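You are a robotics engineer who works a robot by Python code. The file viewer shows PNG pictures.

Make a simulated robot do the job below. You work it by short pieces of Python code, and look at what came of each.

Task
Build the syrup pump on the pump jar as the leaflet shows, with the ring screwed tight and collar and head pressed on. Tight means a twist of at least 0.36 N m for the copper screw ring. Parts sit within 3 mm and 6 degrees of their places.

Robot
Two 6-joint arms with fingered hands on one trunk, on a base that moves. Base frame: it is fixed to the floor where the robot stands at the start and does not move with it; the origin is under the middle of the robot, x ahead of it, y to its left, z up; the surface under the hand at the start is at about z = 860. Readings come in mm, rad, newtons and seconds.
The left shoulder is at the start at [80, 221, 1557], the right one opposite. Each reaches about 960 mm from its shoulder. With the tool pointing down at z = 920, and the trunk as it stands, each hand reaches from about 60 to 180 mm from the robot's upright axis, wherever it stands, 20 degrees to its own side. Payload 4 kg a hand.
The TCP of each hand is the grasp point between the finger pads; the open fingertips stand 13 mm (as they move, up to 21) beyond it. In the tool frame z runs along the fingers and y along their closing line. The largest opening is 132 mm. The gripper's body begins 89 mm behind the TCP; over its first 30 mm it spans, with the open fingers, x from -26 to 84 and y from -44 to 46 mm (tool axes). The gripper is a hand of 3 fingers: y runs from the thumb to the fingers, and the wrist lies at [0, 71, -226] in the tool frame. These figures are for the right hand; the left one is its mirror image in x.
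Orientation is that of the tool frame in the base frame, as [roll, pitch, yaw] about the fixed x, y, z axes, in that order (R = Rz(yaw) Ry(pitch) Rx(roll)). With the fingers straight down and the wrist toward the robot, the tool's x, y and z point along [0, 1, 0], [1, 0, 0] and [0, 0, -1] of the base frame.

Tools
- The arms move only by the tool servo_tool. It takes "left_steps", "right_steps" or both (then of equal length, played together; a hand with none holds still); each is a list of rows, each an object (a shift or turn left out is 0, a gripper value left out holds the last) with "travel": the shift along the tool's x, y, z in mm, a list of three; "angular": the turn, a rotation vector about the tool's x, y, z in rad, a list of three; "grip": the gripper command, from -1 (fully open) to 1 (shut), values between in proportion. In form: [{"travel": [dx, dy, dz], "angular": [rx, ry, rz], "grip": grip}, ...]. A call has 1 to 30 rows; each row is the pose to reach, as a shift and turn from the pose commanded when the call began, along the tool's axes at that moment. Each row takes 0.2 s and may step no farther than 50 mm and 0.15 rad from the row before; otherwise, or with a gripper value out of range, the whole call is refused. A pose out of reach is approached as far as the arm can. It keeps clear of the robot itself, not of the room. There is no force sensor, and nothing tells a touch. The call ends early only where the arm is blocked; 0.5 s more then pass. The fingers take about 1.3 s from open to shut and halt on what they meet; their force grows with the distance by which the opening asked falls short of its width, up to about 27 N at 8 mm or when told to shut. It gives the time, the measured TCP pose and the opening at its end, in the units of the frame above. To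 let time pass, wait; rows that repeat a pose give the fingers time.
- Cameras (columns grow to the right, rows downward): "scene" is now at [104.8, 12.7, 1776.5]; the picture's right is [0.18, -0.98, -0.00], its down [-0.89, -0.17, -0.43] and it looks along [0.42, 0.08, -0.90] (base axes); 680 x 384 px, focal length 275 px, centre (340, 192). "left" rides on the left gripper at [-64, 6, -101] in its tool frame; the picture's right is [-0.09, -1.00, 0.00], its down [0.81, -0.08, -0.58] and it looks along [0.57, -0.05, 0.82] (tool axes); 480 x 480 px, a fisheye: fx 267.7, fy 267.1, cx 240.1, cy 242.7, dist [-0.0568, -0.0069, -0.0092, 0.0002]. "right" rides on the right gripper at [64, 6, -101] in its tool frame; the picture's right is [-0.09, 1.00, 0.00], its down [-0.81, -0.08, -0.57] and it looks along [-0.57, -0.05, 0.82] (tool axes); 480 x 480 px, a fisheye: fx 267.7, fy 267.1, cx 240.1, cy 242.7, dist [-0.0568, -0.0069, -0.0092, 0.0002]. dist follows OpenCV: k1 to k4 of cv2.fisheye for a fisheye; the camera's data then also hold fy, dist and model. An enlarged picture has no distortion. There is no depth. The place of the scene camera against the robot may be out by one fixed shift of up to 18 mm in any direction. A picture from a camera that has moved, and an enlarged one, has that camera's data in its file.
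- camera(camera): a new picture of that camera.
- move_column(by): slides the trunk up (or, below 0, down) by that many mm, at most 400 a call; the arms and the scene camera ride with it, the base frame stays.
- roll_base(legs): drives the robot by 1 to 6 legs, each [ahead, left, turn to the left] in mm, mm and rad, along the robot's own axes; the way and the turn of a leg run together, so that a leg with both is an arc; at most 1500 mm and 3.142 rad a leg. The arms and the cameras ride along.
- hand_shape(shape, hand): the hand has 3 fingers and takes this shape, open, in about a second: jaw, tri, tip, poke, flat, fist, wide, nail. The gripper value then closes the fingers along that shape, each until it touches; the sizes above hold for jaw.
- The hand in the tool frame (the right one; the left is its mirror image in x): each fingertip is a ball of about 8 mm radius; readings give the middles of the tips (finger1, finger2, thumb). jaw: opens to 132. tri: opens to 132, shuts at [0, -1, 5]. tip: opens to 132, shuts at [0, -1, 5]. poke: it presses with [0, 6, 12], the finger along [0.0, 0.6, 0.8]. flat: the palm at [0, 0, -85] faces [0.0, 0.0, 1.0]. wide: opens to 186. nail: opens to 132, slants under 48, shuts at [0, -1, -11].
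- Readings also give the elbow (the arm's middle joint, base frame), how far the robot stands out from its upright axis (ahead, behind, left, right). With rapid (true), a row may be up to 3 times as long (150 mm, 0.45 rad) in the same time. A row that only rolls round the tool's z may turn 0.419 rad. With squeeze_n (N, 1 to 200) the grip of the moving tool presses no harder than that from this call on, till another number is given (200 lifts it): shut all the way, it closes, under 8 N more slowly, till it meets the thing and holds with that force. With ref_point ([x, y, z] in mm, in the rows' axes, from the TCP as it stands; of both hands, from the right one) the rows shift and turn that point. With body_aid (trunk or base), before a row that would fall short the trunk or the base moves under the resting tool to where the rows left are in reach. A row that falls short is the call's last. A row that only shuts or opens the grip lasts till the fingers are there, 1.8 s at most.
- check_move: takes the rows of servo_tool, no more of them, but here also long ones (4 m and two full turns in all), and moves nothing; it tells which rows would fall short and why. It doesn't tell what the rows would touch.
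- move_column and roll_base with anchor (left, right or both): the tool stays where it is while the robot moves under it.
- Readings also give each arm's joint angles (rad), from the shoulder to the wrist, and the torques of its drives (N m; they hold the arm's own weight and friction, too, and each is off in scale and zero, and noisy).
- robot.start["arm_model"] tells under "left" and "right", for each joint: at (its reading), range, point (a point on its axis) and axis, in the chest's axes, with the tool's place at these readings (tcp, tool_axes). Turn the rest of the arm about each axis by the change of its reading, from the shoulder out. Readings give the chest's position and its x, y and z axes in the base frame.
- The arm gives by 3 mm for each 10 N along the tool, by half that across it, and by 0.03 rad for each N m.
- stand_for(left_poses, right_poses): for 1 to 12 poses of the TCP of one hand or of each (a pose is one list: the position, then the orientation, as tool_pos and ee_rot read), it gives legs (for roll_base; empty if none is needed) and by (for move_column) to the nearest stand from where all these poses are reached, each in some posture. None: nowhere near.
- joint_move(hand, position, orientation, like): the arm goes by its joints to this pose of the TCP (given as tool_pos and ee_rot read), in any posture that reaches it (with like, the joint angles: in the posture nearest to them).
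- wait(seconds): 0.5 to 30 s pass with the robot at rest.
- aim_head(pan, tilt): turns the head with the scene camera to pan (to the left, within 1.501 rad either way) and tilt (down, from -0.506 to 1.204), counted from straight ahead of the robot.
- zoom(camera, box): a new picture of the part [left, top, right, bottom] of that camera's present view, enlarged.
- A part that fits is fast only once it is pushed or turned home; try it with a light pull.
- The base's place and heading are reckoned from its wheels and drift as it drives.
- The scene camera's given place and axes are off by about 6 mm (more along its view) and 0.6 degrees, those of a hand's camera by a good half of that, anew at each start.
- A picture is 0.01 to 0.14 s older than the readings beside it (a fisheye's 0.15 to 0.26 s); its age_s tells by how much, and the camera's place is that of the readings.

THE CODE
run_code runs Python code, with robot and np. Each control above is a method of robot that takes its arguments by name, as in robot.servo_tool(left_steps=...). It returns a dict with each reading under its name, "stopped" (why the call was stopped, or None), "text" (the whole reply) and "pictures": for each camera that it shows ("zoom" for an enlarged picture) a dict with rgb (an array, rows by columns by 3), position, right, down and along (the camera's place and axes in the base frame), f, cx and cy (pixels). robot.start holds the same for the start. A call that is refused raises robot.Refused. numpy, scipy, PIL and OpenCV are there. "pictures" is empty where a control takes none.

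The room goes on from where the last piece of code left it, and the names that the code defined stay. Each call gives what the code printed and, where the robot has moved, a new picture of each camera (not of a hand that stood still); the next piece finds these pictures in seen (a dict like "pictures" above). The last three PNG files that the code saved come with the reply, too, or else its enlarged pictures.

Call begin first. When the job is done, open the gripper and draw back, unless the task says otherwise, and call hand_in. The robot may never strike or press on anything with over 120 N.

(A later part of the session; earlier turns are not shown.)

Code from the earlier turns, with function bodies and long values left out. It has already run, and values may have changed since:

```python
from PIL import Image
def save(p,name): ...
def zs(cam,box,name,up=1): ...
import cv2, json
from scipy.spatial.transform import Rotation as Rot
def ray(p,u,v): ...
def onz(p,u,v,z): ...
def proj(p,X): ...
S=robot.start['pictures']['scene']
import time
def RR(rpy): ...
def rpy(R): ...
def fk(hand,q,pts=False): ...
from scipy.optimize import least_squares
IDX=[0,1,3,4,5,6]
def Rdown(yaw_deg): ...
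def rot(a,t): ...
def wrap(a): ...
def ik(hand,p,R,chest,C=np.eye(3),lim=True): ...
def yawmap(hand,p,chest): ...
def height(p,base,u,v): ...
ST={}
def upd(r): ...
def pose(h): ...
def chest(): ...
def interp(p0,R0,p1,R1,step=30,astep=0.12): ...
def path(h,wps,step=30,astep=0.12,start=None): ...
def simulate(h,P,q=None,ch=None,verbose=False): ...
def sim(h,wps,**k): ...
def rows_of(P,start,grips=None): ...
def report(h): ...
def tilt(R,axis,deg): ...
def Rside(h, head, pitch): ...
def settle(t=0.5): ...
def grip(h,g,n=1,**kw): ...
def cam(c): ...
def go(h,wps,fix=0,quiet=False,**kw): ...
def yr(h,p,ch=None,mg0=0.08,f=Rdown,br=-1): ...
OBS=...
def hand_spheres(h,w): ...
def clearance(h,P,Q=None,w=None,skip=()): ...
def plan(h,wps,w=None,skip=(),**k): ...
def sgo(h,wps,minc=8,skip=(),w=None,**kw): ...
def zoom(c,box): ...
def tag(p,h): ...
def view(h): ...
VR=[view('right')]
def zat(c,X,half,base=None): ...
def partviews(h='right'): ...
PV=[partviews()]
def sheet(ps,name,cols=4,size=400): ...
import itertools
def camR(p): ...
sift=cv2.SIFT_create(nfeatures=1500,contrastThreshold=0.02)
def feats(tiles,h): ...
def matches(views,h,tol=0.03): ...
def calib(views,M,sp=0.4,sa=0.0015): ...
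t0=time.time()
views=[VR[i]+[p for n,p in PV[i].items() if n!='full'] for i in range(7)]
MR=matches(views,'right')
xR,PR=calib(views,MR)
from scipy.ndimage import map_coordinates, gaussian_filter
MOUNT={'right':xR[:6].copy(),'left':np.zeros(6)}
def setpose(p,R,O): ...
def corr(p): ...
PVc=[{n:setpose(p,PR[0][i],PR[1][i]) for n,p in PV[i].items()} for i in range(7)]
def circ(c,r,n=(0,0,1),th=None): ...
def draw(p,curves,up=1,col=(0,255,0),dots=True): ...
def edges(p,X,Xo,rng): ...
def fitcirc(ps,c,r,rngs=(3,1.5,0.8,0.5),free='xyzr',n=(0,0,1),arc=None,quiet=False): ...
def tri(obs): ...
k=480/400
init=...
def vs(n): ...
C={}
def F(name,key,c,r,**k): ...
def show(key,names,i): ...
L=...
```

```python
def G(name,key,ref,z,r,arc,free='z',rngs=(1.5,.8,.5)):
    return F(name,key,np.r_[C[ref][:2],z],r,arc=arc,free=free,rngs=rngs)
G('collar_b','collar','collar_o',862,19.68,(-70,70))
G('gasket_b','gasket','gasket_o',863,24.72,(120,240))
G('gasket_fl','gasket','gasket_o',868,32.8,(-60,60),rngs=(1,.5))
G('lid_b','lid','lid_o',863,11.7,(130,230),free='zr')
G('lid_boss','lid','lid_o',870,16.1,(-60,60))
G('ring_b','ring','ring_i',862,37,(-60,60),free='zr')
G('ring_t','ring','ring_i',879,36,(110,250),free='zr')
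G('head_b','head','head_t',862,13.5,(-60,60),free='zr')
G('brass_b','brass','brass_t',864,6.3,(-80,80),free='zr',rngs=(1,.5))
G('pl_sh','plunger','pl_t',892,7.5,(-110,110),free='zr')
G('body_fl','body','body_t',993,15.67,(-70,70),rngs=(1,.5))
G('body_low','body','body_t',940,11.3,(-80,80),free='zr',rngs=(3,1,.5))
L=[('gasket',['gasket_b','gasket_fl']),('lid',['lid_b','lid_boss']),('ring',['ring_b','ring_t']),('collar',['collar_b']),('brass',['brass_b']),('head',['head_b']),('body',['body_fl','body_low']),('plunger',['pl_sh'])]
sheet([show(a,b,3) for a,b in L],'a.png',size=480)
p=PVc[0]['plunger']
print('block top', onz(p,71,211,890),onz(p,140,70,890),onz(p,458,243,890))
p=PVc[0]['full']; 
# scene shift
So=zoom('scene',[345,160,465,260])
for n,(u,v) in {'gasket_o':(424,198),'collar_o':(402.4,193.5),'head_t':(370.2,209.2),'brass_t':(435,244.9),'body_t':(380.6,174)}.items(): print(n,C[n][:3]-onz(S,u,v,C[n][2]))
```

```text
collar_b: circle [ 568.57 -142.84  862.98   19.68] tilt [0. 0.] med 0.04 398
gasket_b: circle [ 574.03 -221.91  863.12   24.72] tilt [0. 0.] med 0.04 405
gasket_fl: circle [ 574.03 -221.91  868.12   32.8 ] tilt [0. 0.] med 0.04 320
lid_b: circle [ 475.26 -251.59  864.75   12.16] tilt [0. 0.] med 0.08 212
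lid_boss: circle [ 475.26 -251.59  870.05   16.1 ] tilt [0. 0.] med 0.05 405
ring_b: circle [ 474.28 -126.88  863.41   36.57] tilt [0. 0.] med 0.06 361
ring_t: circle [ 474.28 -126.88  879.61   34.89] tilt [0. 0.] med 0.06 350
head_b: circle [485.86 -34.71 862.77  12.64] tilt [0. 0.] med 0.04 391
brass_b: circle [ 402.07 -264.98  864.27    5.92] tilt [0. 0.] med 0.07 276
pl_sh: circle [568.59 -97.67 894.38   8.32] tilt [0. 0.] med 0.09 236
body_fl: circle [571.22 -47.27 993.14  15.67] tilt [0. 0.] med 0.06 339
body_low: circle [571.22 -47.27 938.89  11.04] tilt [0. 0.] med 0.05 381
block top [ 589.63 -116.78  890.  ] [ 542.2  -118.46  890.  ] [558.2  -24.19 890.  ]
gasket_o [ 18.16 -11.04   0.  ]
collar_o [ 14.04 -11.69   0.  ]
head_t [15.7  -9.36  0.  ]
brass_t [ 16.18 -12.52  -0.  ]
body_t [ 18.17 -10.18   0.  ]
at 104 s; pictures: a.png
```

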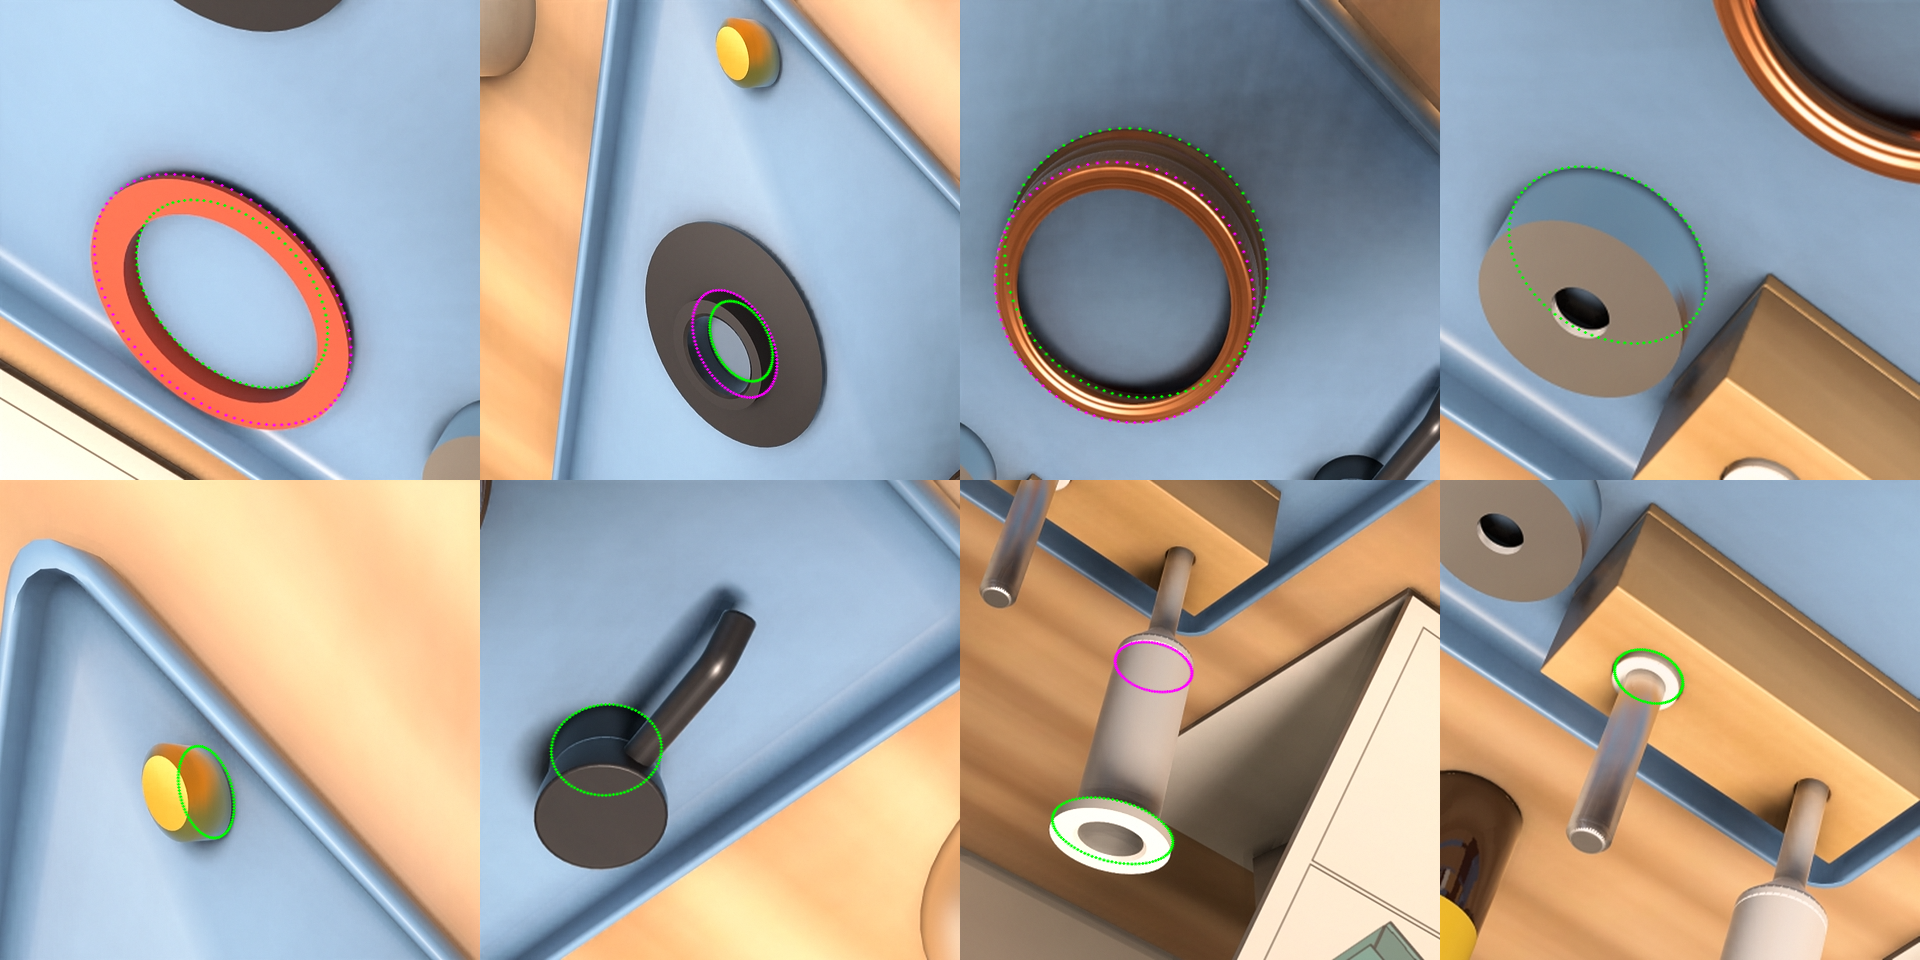

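```python
for n in OBS: x,y,r_,t=OBS[n]; OBS[n]=(x+16,y-11,r_,t)
OBS['body']=(571,-47,16,997); OBS['plunger']=(568.6,-97.7,6,948)
L0=tag(robot.start['pictures']['left'].copy(),'left'); L1=tag(cam('left'),'left'); Sc=cam('scene')
print('hopper centre', tri([(L1,210,275),(dict(Sc,position=Sc['position']+np.array([16,-11,0])),184,123)]))
print(onz(L1,190,213,1010),onz(L1,240,343,1010),onz(L1,160,250,1010),onz(L1,252,300,1010))
report('left')
for wps in [[((430,540,1050),Rside('left',30,55))],[((430,540,1050),Rside('left',30,60)),((450,530,1020),Rside('left',25,35))],
            [((440,560,1030),tilt(Rdown(30),(0,1,0),-45)),((440,520,1020),Rside('left',25,45))]]:
    print(plan('left',wps))
for hd in (10,20,30,40):
  for pt in (15,25,35):
    R=Rside('left',hd,pt); s=[(q,m) for q,m in ik('left',(604,565,925),R,*chest()) if q[5]<0]
    s2=[(q,m) for q,m in ik('left',(604,565,925),R,chest()[0]-np.array([0,0,130])) if q[5]<0]
    print(hd,pt,[(q[IDX],round(m,2)) for q,m in s],[(q[IDX],round(m,2)) for q,m in s2],clearance('left',[(np.array((604,565,925.)),R)],skip=('jar',)))
```

```text
hopper centre [609.58 805.2  941.95]
[ 565.77  652.7  1010.  ] [ 475.53  782.86 1010.  ] [ 640.62  745.56 1010.  ] [ 470.42  701.62 1010.  ]
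left: pos [ 438.9  582.9 1074.3] rpy [134.82   0.    90.24] w 131.8 q [ 0.97  0.16  1.72  0.08 -1.83 -0.95] err [-1.1  2.9 24.3] [ 0.   -0.18  0.24]
{'ok': True, 'margin': 0.07, 'jump': 0.09, 'q': array([ 0.99, -0.01,  1.79,  0.88, -1.6 ,  0.98]), 'clear': {'hopper': 105, 'jar': 131, 'table': 147}}
{'ok': True, 'margin': 0.05, 'jump': 0.11, 'q': array([ 1.03, -0.1 ,  1.62,  1.12, -1.39,  0.46]), 'clear': {'hopper': 104, 'jar': 114, 'funnel1t': 134}}
{'ok': True, 'margin': 0.1, 'jump': 0.07, 'q': array([ 1.  , -0.09,  1.7 ,  0.99, -1.48,  0.68]), 'clear': {'hopper': 85, 'table': 113, 'jar': 115}}
10 15 [] [(array([ 0.9 ,  0.33,  0.98,  1.41, -1.39, -0.06]), np.float64(0.61))] {'hopper': 14, 'leaf1': 17, 'table': 44}
10 25 [] [(array([ 0.88,  0.33,  1.1 ,  1.26, -1.41,  0.19]), np.float64(0.59))] {'hopper': 14, 'leaf1': 17, 'table': 44}
10 35 [] [(array([ 0.85,  0.35,  1.16,  1.12, -1.46,  0.41]), np.float64(0.54))] {'hopper': 14, 'leaf1': 17, 'table': 44}
20 15 [] [(array([ 0.84,  0.22,  1.13,  1.44, -1.18,  0.02]), np.float64(0.82))] {'hopper': 14, 'leaf1': 16, 'table': 44}
20 25 [] [(array([ 0.83,  0.23,  1.23,  1.26, -1.22,  0.3 ]), np.float64(0.79))] {'hopper': 13, 'leaf1': 17, 'table': 44}
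20 35 [(array([ 0.81,  0.46,  0.58,  1.3 , -1.09,  0.03]), np.float64(0.54))] [(array([ 0.81,  0.27,  1.29,  1.1 , -1.29,  0.55]), np.float64(0.72))] {'hopper': 13, 'leaf1': 18, 'table': 44}
30 15 [] [(array([ 0.77,  0.15,  1.23,  1.46, -0.95,  0.08]), np.float64(1.06))] {'leaf1': 14, 'hopper': 18, 'table': 44}
30 25 [(array([ 0.77,  0.38,  0.59,  1.61, -0.91, -0.22]), np.float64(0.55))] [(array([ 0.77,  0.16,  1.33,  1.23, -1.  ,  0.41]), np.float64(1.01))] {'leaf1': 16, 'hopper': 17, 'table': 44}
30 35 [(array([ 0.75,  0.35,  0.76,  1.33, -0.92,  0.17]), np.float64(0.72))] [(array([ 0.76,  0.2 ,  1.38,  1.05, -1.09,  0.69]), np.float64(0.91))] {'hopper': 16, 'leaf1': 17, 'table': 44}
40 15 [(array([ 0.69,  0.46,  0.28,  2.15, -0.86, -0.79]), np.float64(0.24))] [(array([ 0.69,  0.1 ,  1.3 ,  1.47, -0.69,  0.13]), np.float64(1.18))] {'leaf1': 13, 'hopper': 24, 'table': 44}
40 25 [(array([ 0.69,  0.3 ,  0.71,  1.72, -0.7 , -0.19]), np.float64(0.68))] [(array([ 0.69,  0.11,  1.39,  1.16, -0.76,  0.54]), np.float64(1.18))] {'leaf1': 16, 'hopper': 23, 'table': 44}
40 35 [(array([ 0.69,  0.29,  0.86,  1.36, -0.71,  0.28]), np.float64(0.82))] [(array([ 0.69,  0.15,  1.44,  0.96, -0.9 ,  0.86]), np.float64(1.11))] {'leaf1': 19, 'hopper': 22, 'table': 44}
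at 104 s; pictures: none, as the robot has not moved
```

```python
def view2(h,pts):
    b=tag(cam(h),h); out={'full':b}
    for i,bx in enumerate(([110,40,250,180],[230,40,370,180],[110,160,250,300],[230,160,370,300],[170,270,310,410])): out['t%d'%i]=tag(zoom(h,bx),h)
    for n,(X,half) in pts.items():
        try: p=zat(h,X,half,b)
        except robot.Refused: p=None
        if p is not None: out[n]=p
    return out
JP={'jar':((604,565,920),80),'mouth':((604,565,970),50)}
LV=[view2('left',JP)]
lc=[(( 440,560,1040),tilt(Rdown(30),(0,1,0),-45)),((470,520,1040),Rside('left',25,50)),((520,540,1050),Rside('left',35,60)),((480,500,1010),Rside('left',35,35)),((450,540,1000),Rside('left',10,35)),((470,490,980),Rside('left',30,25))]
for c_ in lc:
    sgo('left',[c_],minc=30); LV.append(view2('left',JP))
sheet([v['full'] for v in LV],'a.png'); sheet([v['jar'] for v in LV],'b.png')
```

```text
left: pos [ 439.4  557.9 1041. ] rpy [139.17  21.03 111.78] w 131.8 q [ 1.    0.17  1.6   0.33 -1.95 -0.52] err [-0.6 -2.1  1. ] [-0.32 -0.06 -0.45]
left: pos [ 468.7  520.5 1040.2] rpy [ 179.74   40.05 -155.1 ] w 131.8 q [ 0.93 -0.02  1.73  0.93 -1.52  0.87] err [-1.3  0.5  0.2] [0.2  0.04 0.07]
left: pos [ 521.1  539.5 1050.3] rpy [-179.79   30.19 -144.73] w 131.8 q [ 0.79  0.15  1.63  0.79 -1.45  1.23] err [ 1.1 -0.5  0.3] [-0.03 -0.26  0.17]
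left: pos [ 479.   500.4 1010.3] rpy [ 179.45   55.06 -145.59] w 131.8 q [ 0.84 -0.18  1.68  1.08 -1.05  0.61] err [-1.   0.4  0.3] [ 0.29  0.13 -0.14]
left: pos [ 451.1  540.3 1001.3] rpy [-179.68   54.6  -169.82] w 131.8 q [ 1.11  0.06  1.4   1.1  -1.67  0.26] err [1.1 0.3 1.3] [-0.25  0.36 -0.09]
left: pos [469.3 489.2 979.4] rpy [-179.62   65.2  -149.37] w 131.8 q [ 0.91 -0.19  1.49  1.35 -1.07  0.15] err [-0.7 -0.8 -0.6] [-0.04 -0.26  0.29]
at 119 s; pictures: scene, left, a.png, b.png
```

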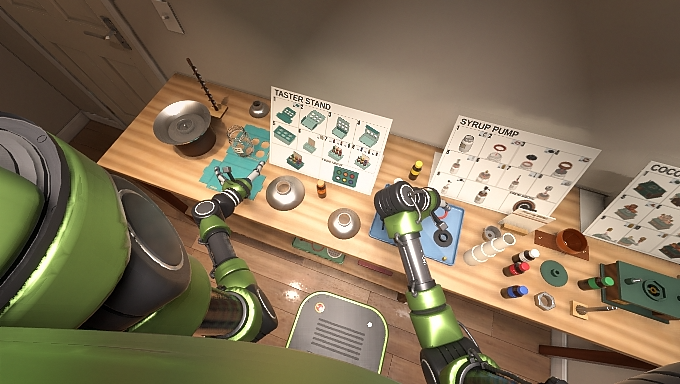

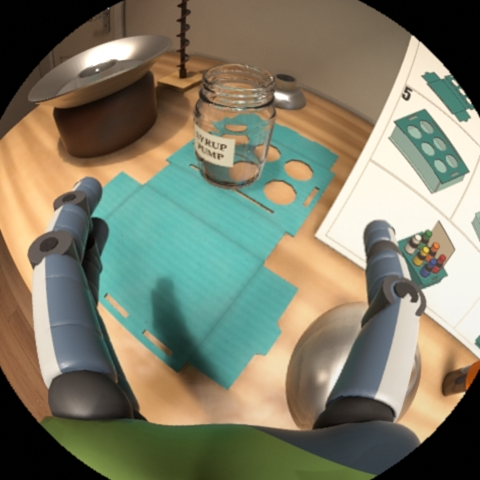

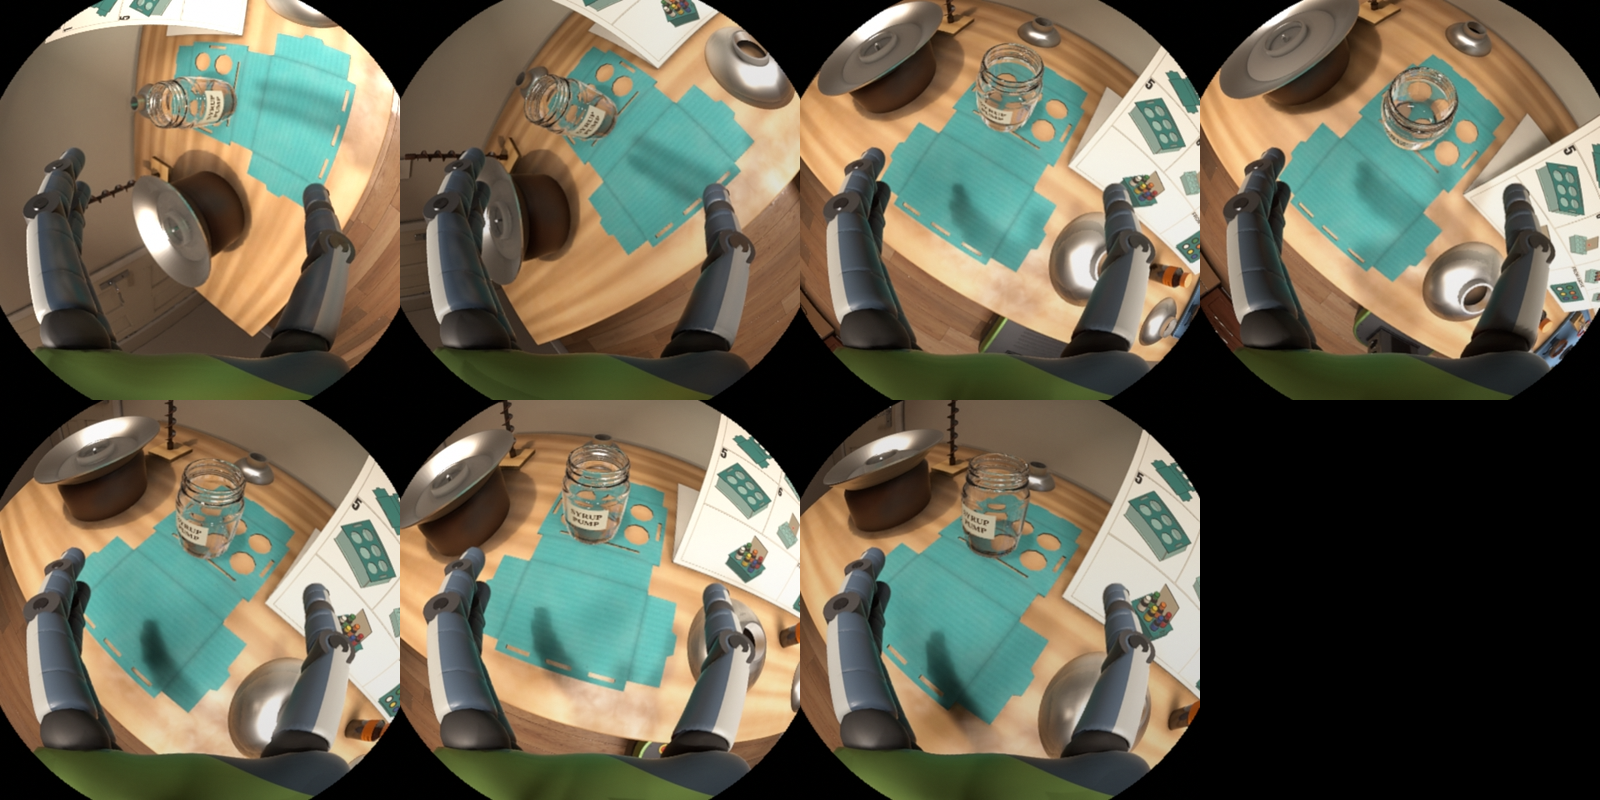

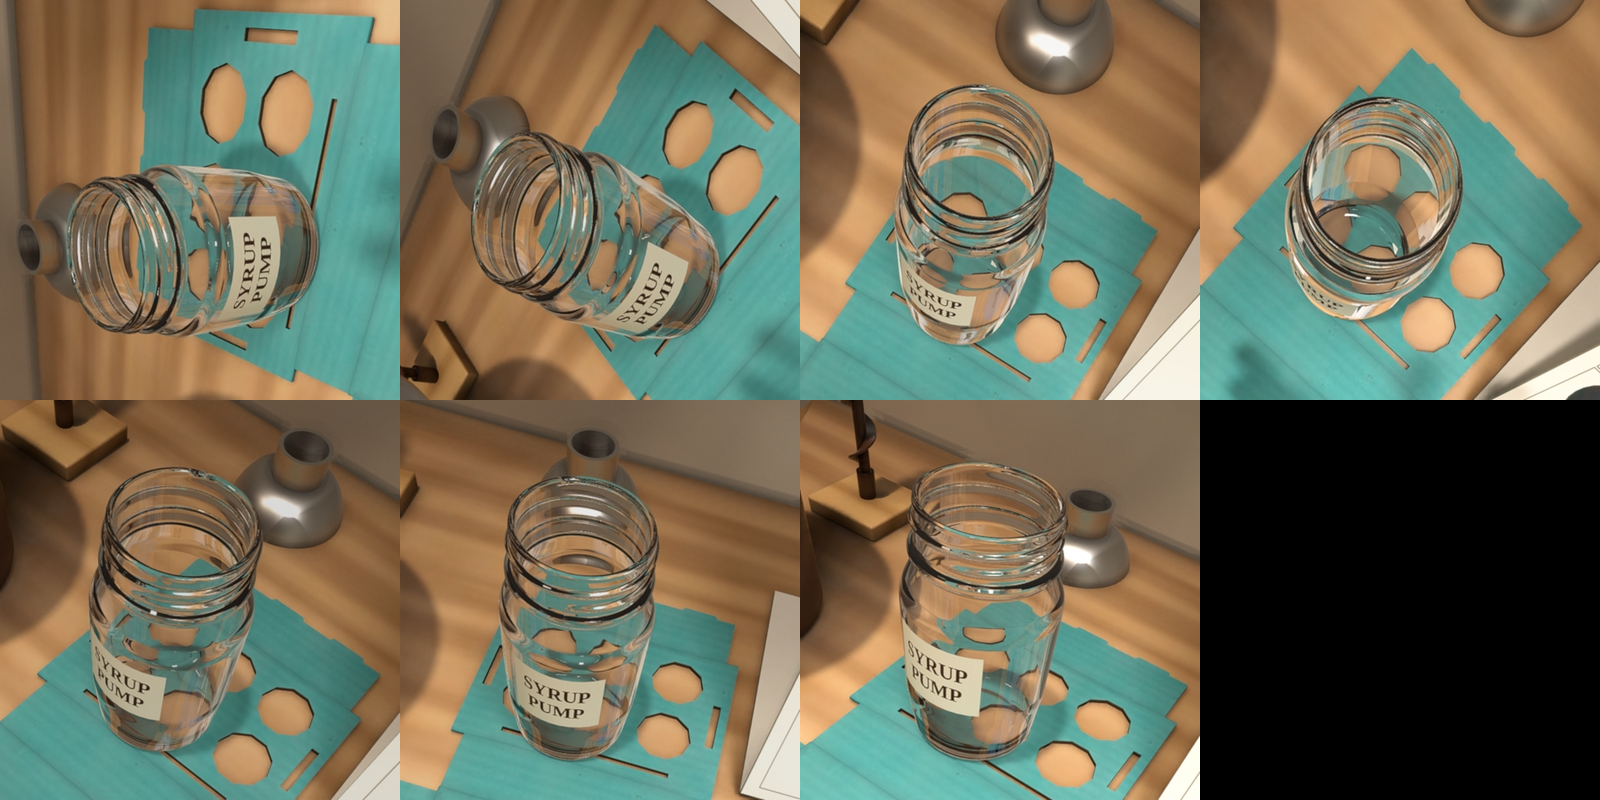

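```python
viewsL=[list(v.values()) for v in LV]
ML=matches(viewsL,'left'); xL,PL=calib(viewsL,ML); MOUNT['left']=xL[:6].copy()
LVc=[{n:setpose(p,PL[0][i],PL[1][i]) for n,p in LV[i].items()} for i in range(7)]
k=1.2
m0=tri([(LVc[0]['jar'],105*k,250*k),(LVc[2]['jar'],180*k,152*k),(LVc[3]['jar'],183*k,177*k),(LVc[4]['jar'],183*k,122*k),(LVc[5]['jar'],183*k,122*k)]); print(m0)
ms=[v['mouth'] for v in LVc]
J=fitcirc(ms,m0,32,rngs=(2,1,.6),arc=(95,265))
sheet([draw(p,[circ(J[:3],J[3])]) for p in ms],'a.png',size=480)
hp=tri([(LVc[2]['full'],92,55),(LVc[4]['full'],113,57),(LVc[0]['full'],203,277),(LVc[6]['full'],97,67)]); print('hopper',hp)
```

```text
n 8241 median 0.583298609270107 mount [ 1.97  1.08  1.44 -5.44  2.26  0.28] +- [0.3  0.7  1.51 0.97 1.31 2.45]
[[-0.1  -0.71 -0.04 -1.33 -0.1  -1.43]
 [-0.17  0.72  0.27  2.67  0.45 -0.03]
 [-0.29 -0.34 -0.28 -1.56 -0.32 -0.15]
 [-0.09  0.29  0.2   0.65  0.71 -0.05]
 [ 0.8  -0.   -0.03 -0.65  0.1   1.67]
 [-0.17 -0.41  0.56 -1.34 -0.65 -0.78]
 [ 0.02  0.45 -0.67  0.49  0.02 -0.04]]
[604.48 572.82 979.28]
circle [603.58 573.07 979.58  31.65] tilt [0. 0.] med 0.11 322
hopper [577.69 769.95 973.22]
at 119 s; pictures: a.png
```

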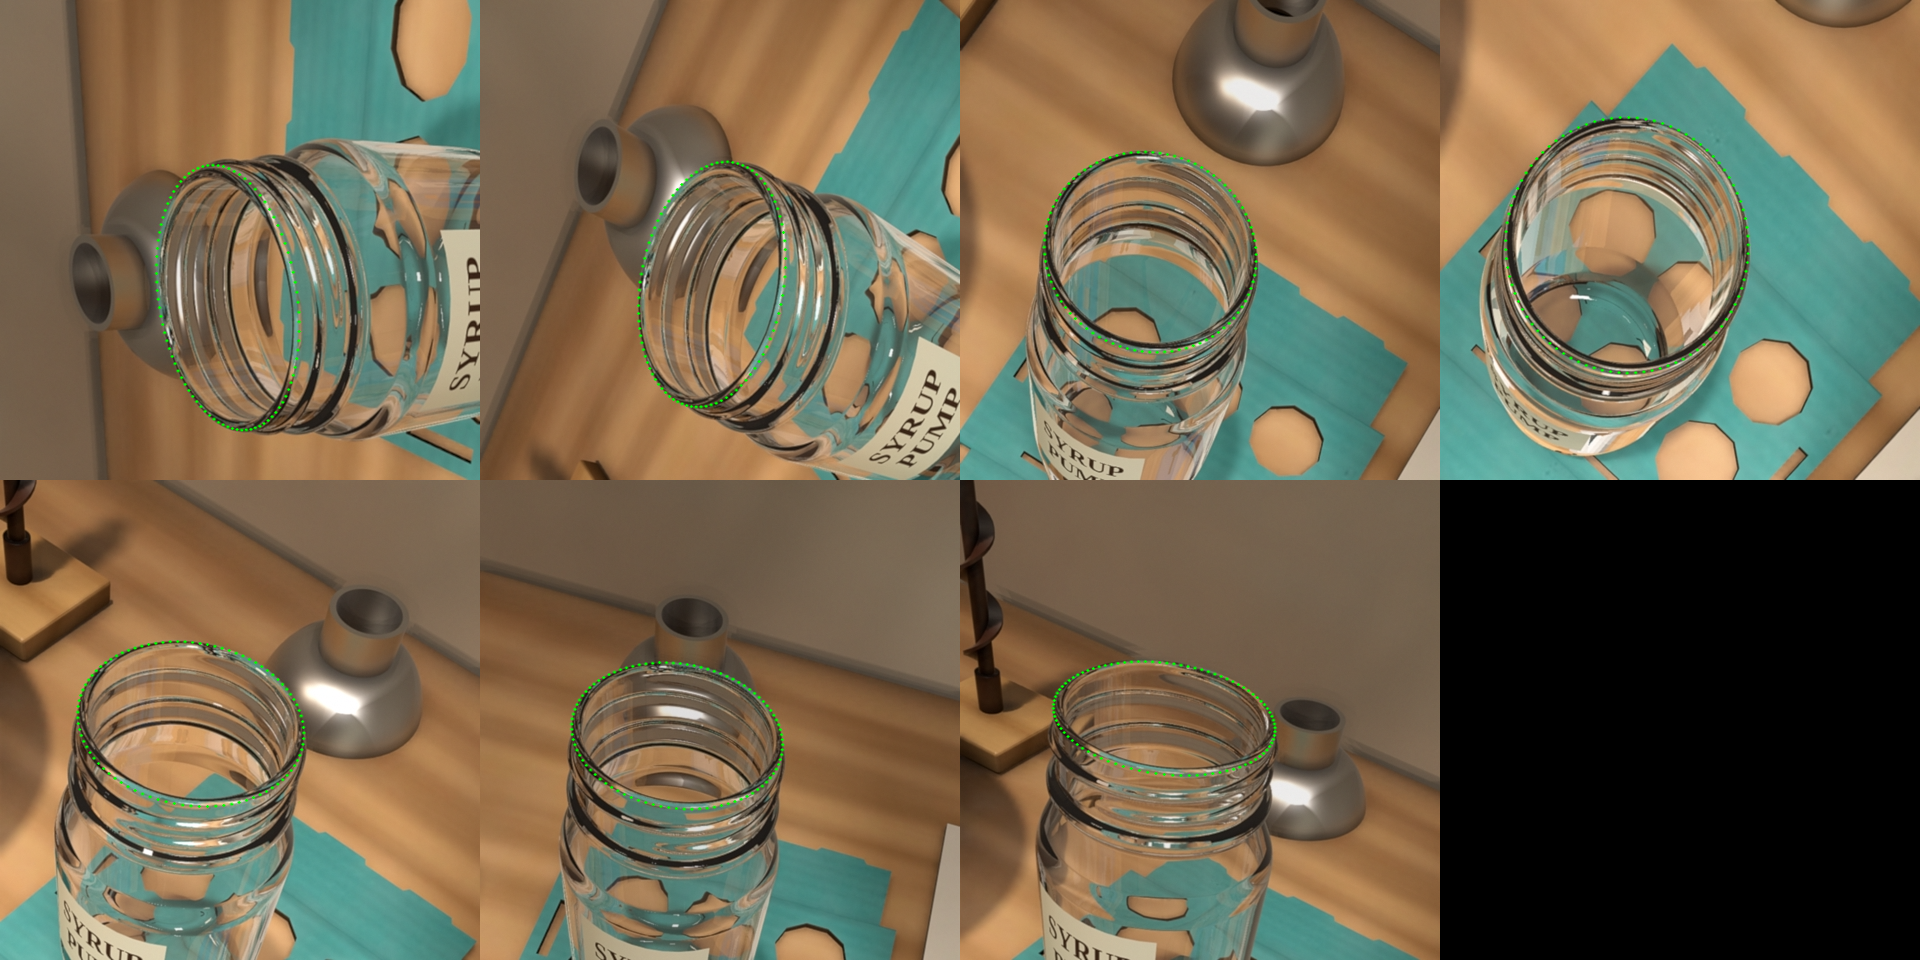

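```python
fl=[v['full'] for v in LVc]
H=fitcirc([fl[i] for i in (0,2,3,4,6)],(578,770,995),95,rngs=(12,6,3,2))
def silh(p,c,z,r0,rng=4):
    # silhouette radii of an upright cylinder at height z, left and right
    d=np.array(c[:2])-p['position'][:2]; D=np.linalg.norm(d); d/=D; n=np.array([-d[1],d[0]]); out=[]
    for s in (1,-1):
        rs=np.arange(r0-rng,r0+rng,0.05); acc=0
        if '_g' not in p: p['_g']=gaussian_filter(p['rgb'].astype(np.float32),(0.8,0.8,0))
        for zz in np.atleast_1d(z):
            X=np.array([np.r_[np.array(c[:2])+r*(s*n*np.sqrt(1-(r/D)**2)-d*r/D),zz] for r in rs]); uv=proj(p,X)
            I=np.stack([map_coordinates(p['_g'][...,k],[uv[:,1]-.5,uv[:,0]-.5],order=1,mode='nearest') for k in range(3)],-1)
            acc=acc+np.linalg.norm(np.gradient(I,axis=0),axis=1)
        out.append(rs[acc.argmax()])
    return np.array(out)
for i in (0,4,5,6): print(silh(LVc[i]['jar'],J,np.arange(885,930,3),40))
hole=tri([(LVc[4]['jar'],287*k,311*k),(LVc[0]['jar'],223*k,104*k),(LVc[3]['jar'],277*k,271*k),(LVc[6]['jar'],303*k,320*k)]); print('card hole',hole)
print('leaf corner',tri([(fl[6],316,236),(fl[5],328,190),(fl[2],322,200),(fl[3],320,232)]))
print('funnel1 top',tri([(fl[1],421,62),(fl[3],329,357)]))
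ims=[draw(fl[i],[circ(H[:3],H[3]),circ((J[0],J[1],862),38),circ((J[0],J[1],935),40),circ((472,343,860),68)],up=2) for i in (3,4,5)]
sheet(ims,'a.png',cols=3,size=660)
```

```text
circle [585.06 784.28 980.92 105.96] tilt [0. 0.] med 0.28 286
[40.   38.45]
[36.35 36.3 ]
[39.45 39.  ]
[38.95 39.15]
card hole [654.97 506.15 858.09]
leaf corner [579.42 451.2  860.04]
funnel1 top [472.07 349.82 899.73]
at 119 s; pictures: a.png
```

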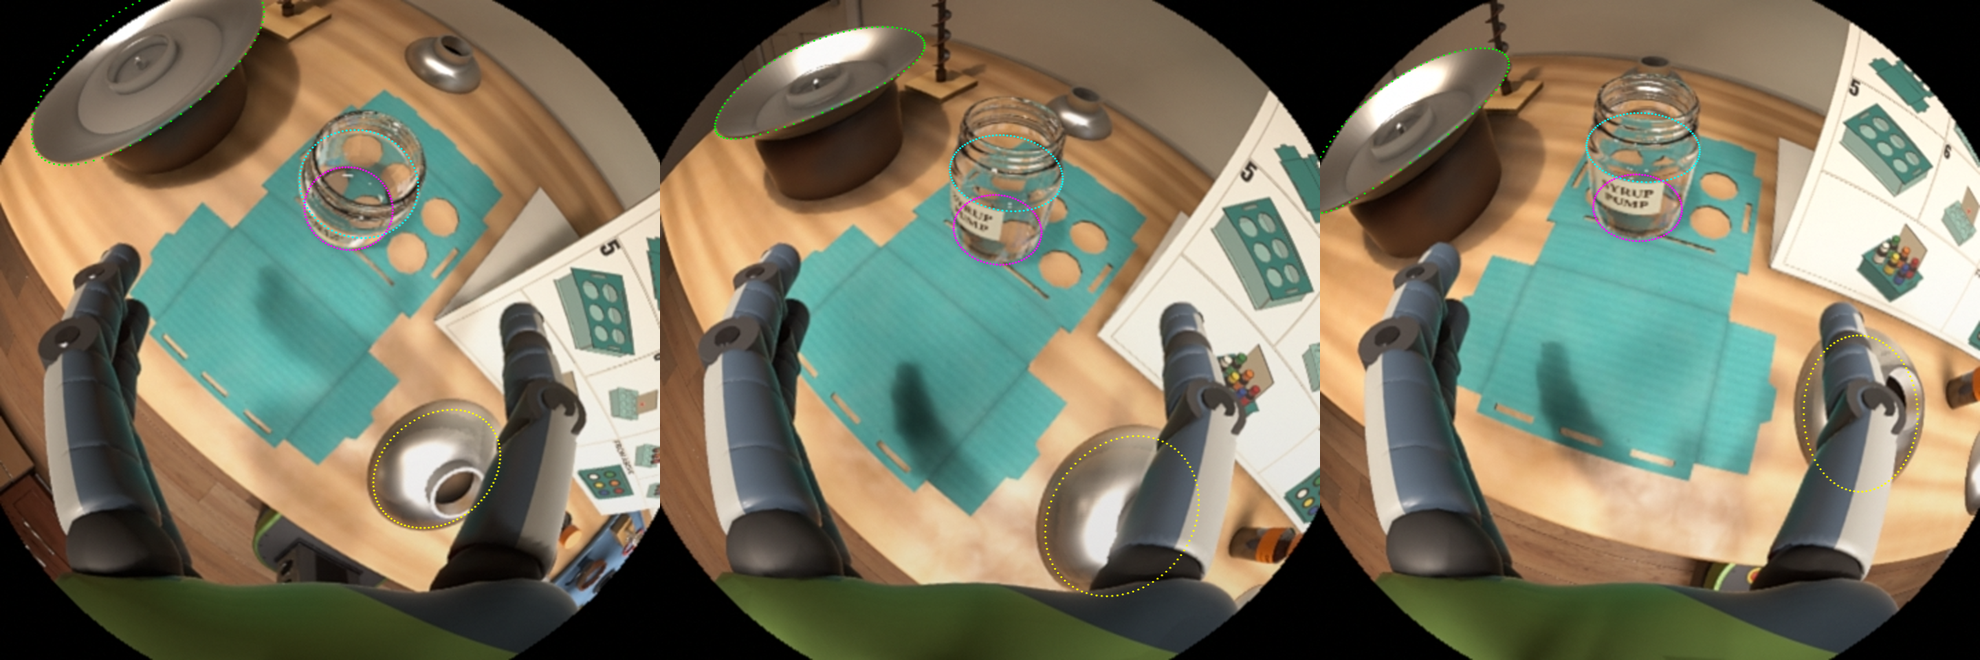

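```python
OBS['hopper']=(585,784,108,983); OBS['jar']=(603.6,573.1,40,980); OBS['funnel1']=(468,347,72,885); OBS['funnel1t']=(470,348,26,905)
JAR0=J.copy()
def gval(w): return 1-2*w/132
Rg=Rside('left',28,30); pg=np.array([J[0],J[1],924.])-4*Rg[:,2]
SPOT=np.array([397,220.])
Rp=Rside('left',0,30); pp=np.r_[SPOT,922.5]-4*Rp[:,2]
for dz in (0,-50,-80):
    ch=chest()[0]+np.array([0,0,dz])
    print(dz,plan('left',[(pg-110*Rg[:,2],Rg),(pg,Rg)],w=112,skip=('jar',),ch=ch))
    print(dz,plan('left',[(pg-110*Rg[:,2],Rg),(pg,Rg),(pg+[0,0,25],Rg),(pg+[-150,-40,90],Rg),(pp+[0,0,90],Rp),(pp,Rp),(pp-100*Rp[:,2],Rp)],w=112,skip=('jar',),ch=ch))
# the spot as the scene camera sees it
p=zoom('scene',[255,170,375,260]); p['position']=p['position']+np.array([16,-7,0])
Image.fromarray(draw(p,[circ(np.r_[SPOT,860],39),circ((468,347,860),70),circ((425,91,860),53),circ((517,206,860),14)],up=2)).save('a.png')
for hd in (-20,-10,0,10,20):
    R=Rside('left',hd,0); P=np.r_[SPOT,920]
    print(hd,[(q[IDX],round(m,2)) for q,m in ik('left',P,R,*chest())])
```

```text
0 {'ok': True, 'margin': 0.6, 'jump': 0.14, 'q': array([ 0.79,  0.39,  0.64,  1.45, -0.96, -0.05]), 'clear': {'leaf1': 24, 'hopper': 35, 'table': 45}}
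0 {'ok': True, 'margin': 0.34, 'jump': 0.14, 'q': array([ 1.12, -0.71,  1.83,  1.08, -1.66, -0.18]), 'clear': {'leaf1': 24, 'funnel1': 29, 'funnel2': 33}}
-50 {'ok': True, 'margin': 0.85, 'jump': 0.19, 'q': array([ 0.79,  0.27,  0.99,  1.3 , -1.01,  0.23]), 'clear': {'leaf1': 24, 'hopper': 35, 'table': 45}}
-50 {'ok': True, 'margin': 0.29, 'jump': 0.19, 'q': array([ 1.12, -0.77,  2.01,  1.09, -1.72, -0.08]), 'clear': {'leaf1': 24, 'funnel1': 29, 'funnel2': 33}}
-80 {'ok': True, 'margin': 0.81, 'jump': 0.28, 'q': array([ 0.79,  0.23,  1.14,  1.23, -1.04,  0.35]), 'clear': {'leaf1': 24, 'hopper': 35, 'table': 45}}
-80 {'ok': True, 'margin': 0.25, 'jump': 0.28, 'q': array([ 1.12, -0.8 ,  2.11,  1.1 , -1.75, -0.01]), 'clear': {'leaf1': 24, 'funnel1': 29, 'funnel2': 33}}
-20 [(array([ 0.83, -0.11,  0.82,  1.34, -1.77, -0.88]), np.float64(0.24)), (array([ 0.83, -0.11,  0.82, -1.8 ,  1.77,  2.26]), np.float64(0.24))]
-10 [(array([ 0.78, -0.21,  0.91,  1.51, -1.62, -0.87]), np.float64(0.38)), (array([ 0.78, -0.21,  0.91, -1.63,  1.62,  2.27]), np.float64(0.38))]
0 [(array([ 0.64, -0.29,  0.97,  1.75, -1.43, -0.91]), np.float64(0.58)), (array([ 0.64, -0.29,  0.97, -1.39,  1.43,  2.24]), np.float64(0.58))]
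10 [(array([ 0.34, -0.34,  1.  ,  2.17, -1.16, -1.04]), np.float64(0.7)), (array([ 0.34, -0.34,  1.  , -0.98,  1.16,  2.1 ]), np.float64(0.81))]
20 [(array([-0.13, -0.35,  1.  , -0.27,  0.94,  1.73]), np.float64(0.8))]
at 119 s; pictures: a.png
```

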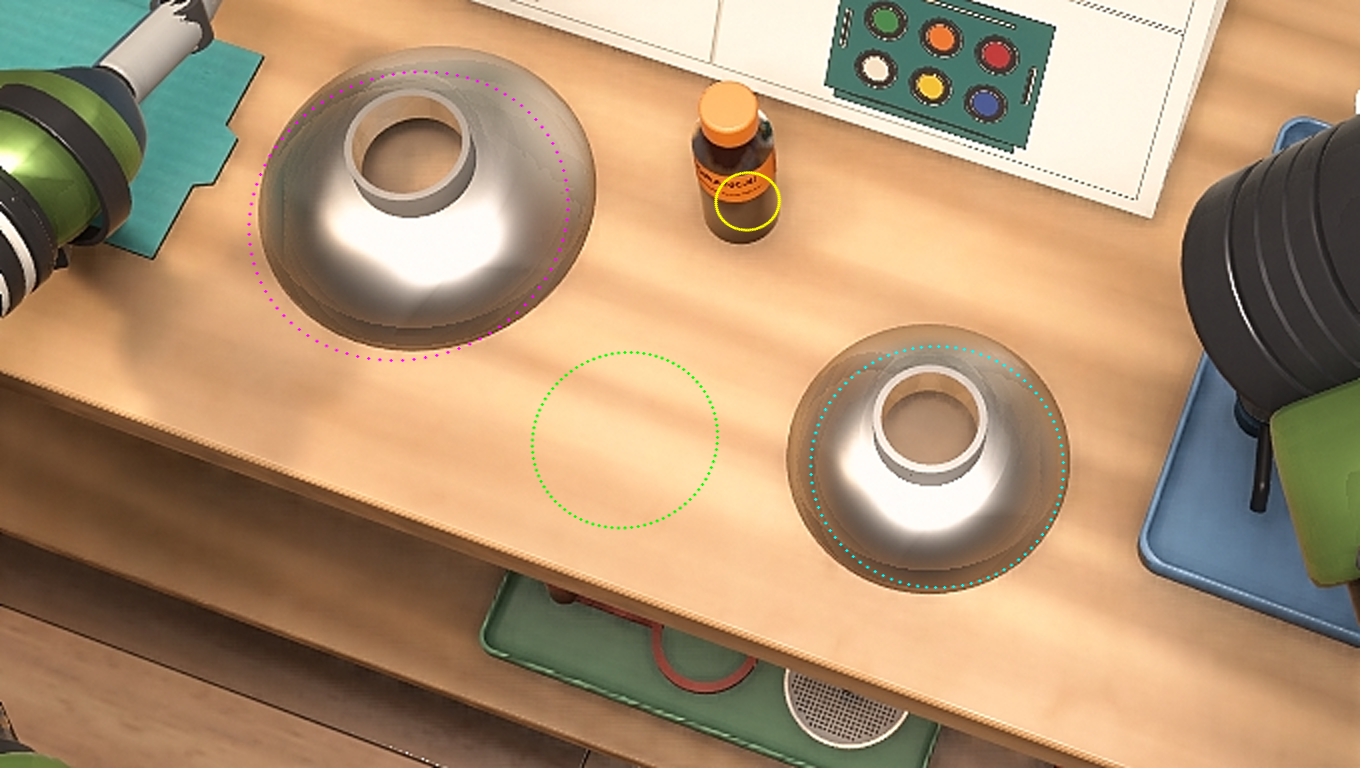

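```python
OBS['funnel1']=(475,341,75,885); OBS['funnel2']=(428,96,60,885); OBS['funnel2t']=(428,96,25,903); OBS['orange']=(513,208,16,936)
grip('left',gval(114))
sgo('left',[(pg-100*Rg[:,2],Rg)],minc=15,fix=1)
sgo('left',[(pg,Rg)],skip=('jar',),minc=15,step=12,fix=2)
p=corr(tag(cam('left'),'left'))
Image.fromarray(draw(p,[circ(J[:3],J[3]),circ((J[0],J[1],924),39.2)],up=2)).save('a.png')
```

```text
left: pos [522.3 530.7 976.6] rpy [ 179.79   59.93 -152.23] w 113.6 q [ 0.87  0.01  1.33  1.24 -1.1   0.29] err [-1.76 -0.08  0.6 ] [ 0.06  0.11 -0.06]
left: pos [601.  570.3 927.1] rpy [-179.68   59.93 -151.38] w 113.6 q [ 0.79  0.37  0.68  1.44 -0.95 -0.03] err [ 0.47 -1.14  1.1 ] [-0.17 -0.02  0.35]
at 129 s; pictures: scene, left, a.png
```

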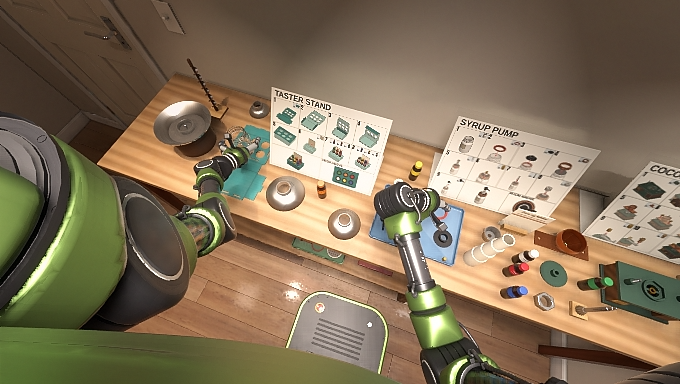

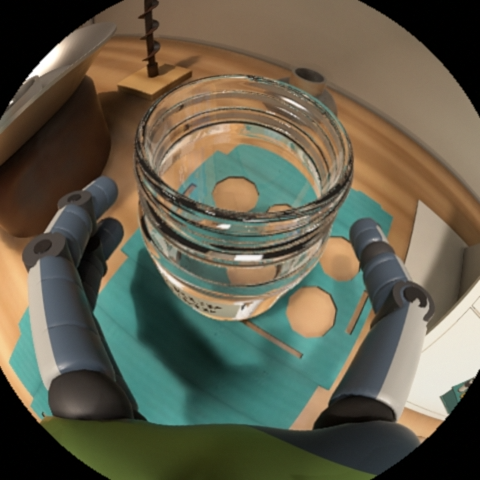

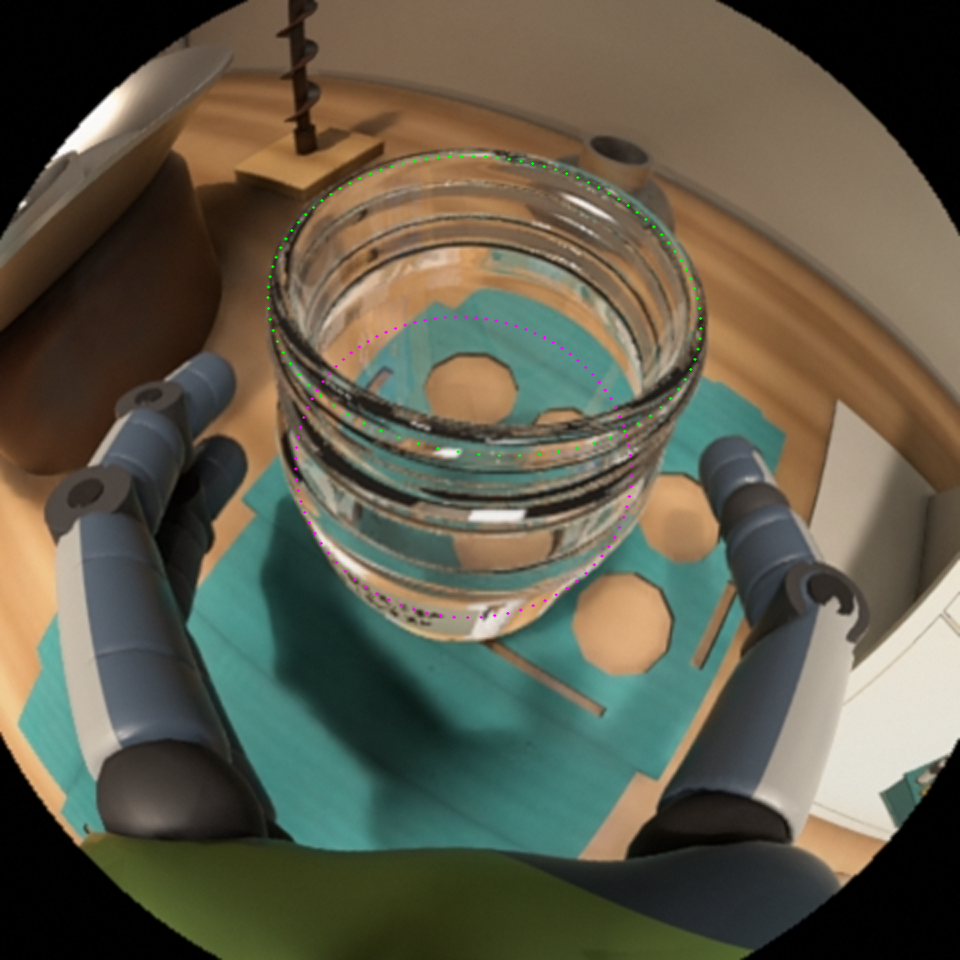

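```python
grip('left',gval(88),squeeze_n=20); grip('left',1); settle(); print(ST['left_gripper_width'],ST['left_fingertips']); report('left')
p0=corr(tag(cam('left'),'left')); pj0=pose('left')
go('left',[(pose('left')[0]+[0,0,25],pose('left')[1])],step=6)
print(ST['left_gripper_width'],ST['left_fingertips'])
p1=corr(tag(cam('left'),'left'))
sheet([p0,p1],'a.png',cols=2,size=720)
```

```text
70.0 [[-11.1, 43.1, 4.8], [11.7, 43.9, 4.7], [-0.1, -44.8, 4.3]]
left: pos [600.8 569.9 927.1] rpy [-179.91   59.93 -151.55] w 70.0 q [ 0.79  0.36  0.68  1.44 -0.95 -0.02] err [ 0.27 -1.54  1.1 ] [-0.07  0.04  0.37]
left: pos [600.5 570.6 952.7] rpy [-179.68   59.93 -151.38] w 68.1 q [ 0.79  0.29  0.89  1.35 -0.98  0.13] err [-0.3  0.7  0.6] [-0.1  -0.05 -0.03]
68.1 [[-11.8, 41.4, 5.1], [11.7, 43.9, 4.7], [0.0, -42.9, 2.8]]
at 135 s; pictures: scene, left, a.png
```

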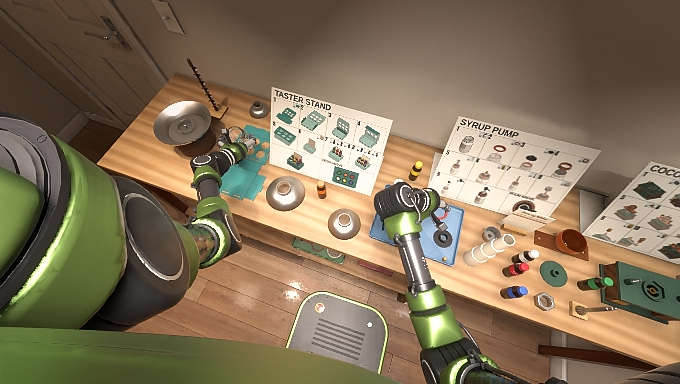

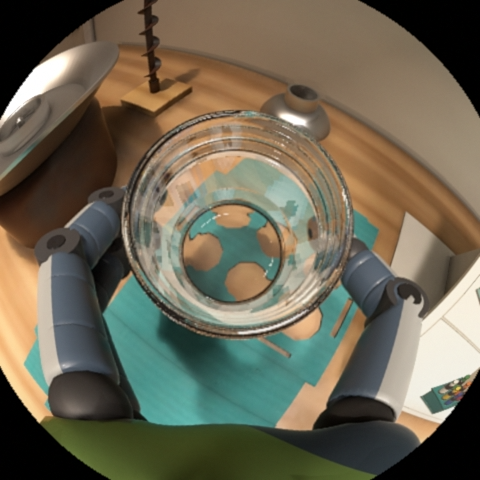

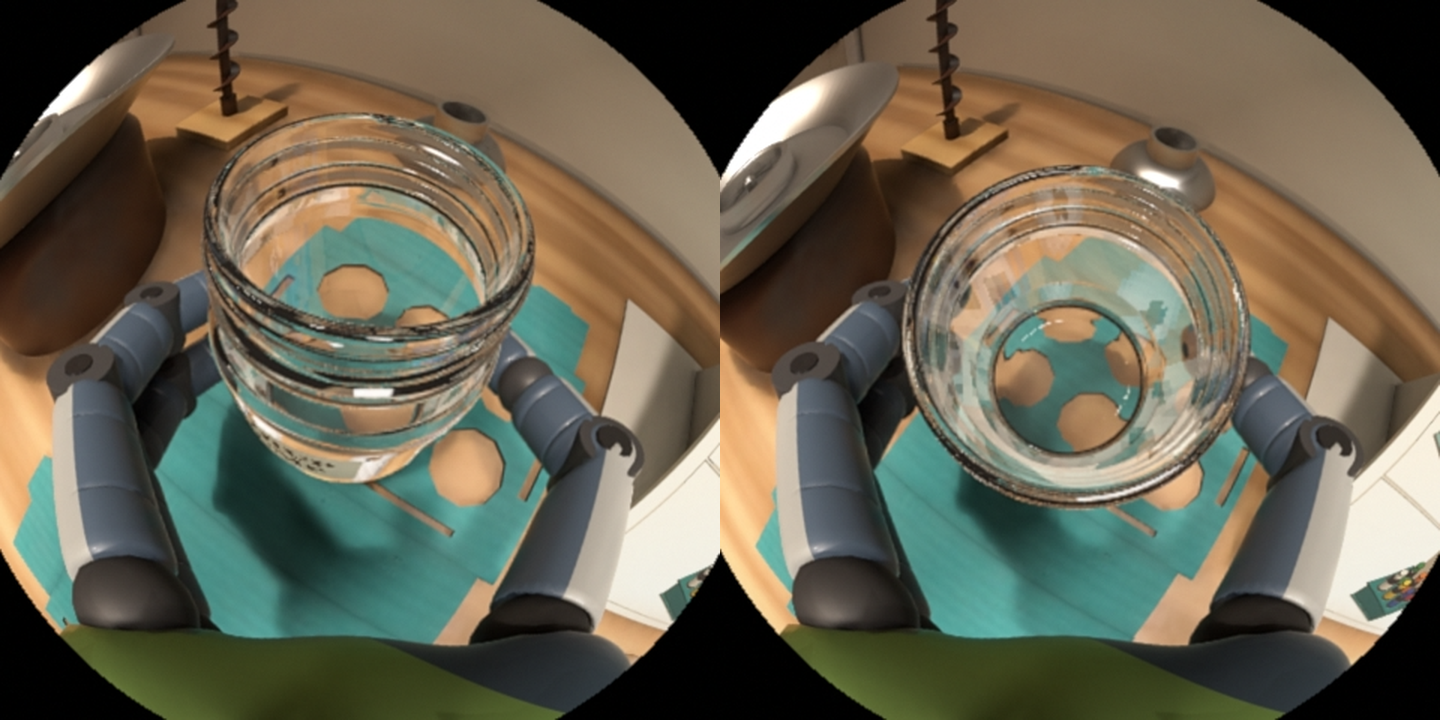

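```python
def intool(h,X,p=None):
    t,R=pose(h) if p is None else p; return (np.array(X)-t)@R
def fit_from_pts(p,uv,r,c0,n0):
    D=np.array([ray(p,u,v) for u,v in uv]); o=p['position']
    def f(x):
        n=np.array([x[3],x[4],1]); n=n/np.linalg.norm(n); t=((x[:3]-o)@n)/(D@n); return np.linalg.norm(o+D*t[:,None]-x[:3],axis=1)-r
    s=least_squares(f,np.r_[c0,n0[0]/n0[2],n0[1]/n0[2]]); n=np.array([s.x[3],s.x[4],1]); return s.x[:3],n/np.linalg.norm(n),s.fun
settle(2); print(ST['left_gripper_width'],ST['left_fingertips'])
p2=corr(tag(cam('left'),'left'))
uvm=np.array([(1080,167),(1180,195),(1240,280),(1250,345),(1215,445),(1085,505),(975,470),(915,400),(902,335),(930,245),(990,190)],float); uvm=(uvm-[720,0])/1.5
c,n,e=fit_from_pts(p1,uvm,32,(580,560,1000),(-.4,-.2,1)); print(c,n,e,np.degrees(np.arccos(n[2])))
print('in tool',intool('left',c),n@pose('left')[1],'before',intool('left',J[:3],pj0),np.array([0,0,1])@pj0[1])
zs('scene',[205,110,275,180],'b.png',2)
sheet([p1,draw(p2,[circ(c,32,n),circ(c-116*n,34,n)])],'a.png',cols=2,size=720)
```

```text
68.1 [[-11.8, 41.4, 5.1], [11.7, 43.9, 4.7], [0.0, -42.9, 2.8]]
[582.92 562.12 996.48] [-0.28 -0.08  0.96] [-0.25  0.7  -0.49 -0.35  0.6  -0.03 -0.47  0.17  0.23  0.05 -0.21] 16.872971791646492
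in tool [-28.12   0.76 -38.82] [-0.69  0.06 -0.72] before [-47.4    1.42 -22.87] [-0.87 -0.   -0.5 ]
at 137 s; pictures: scene, b.png, a.png
```

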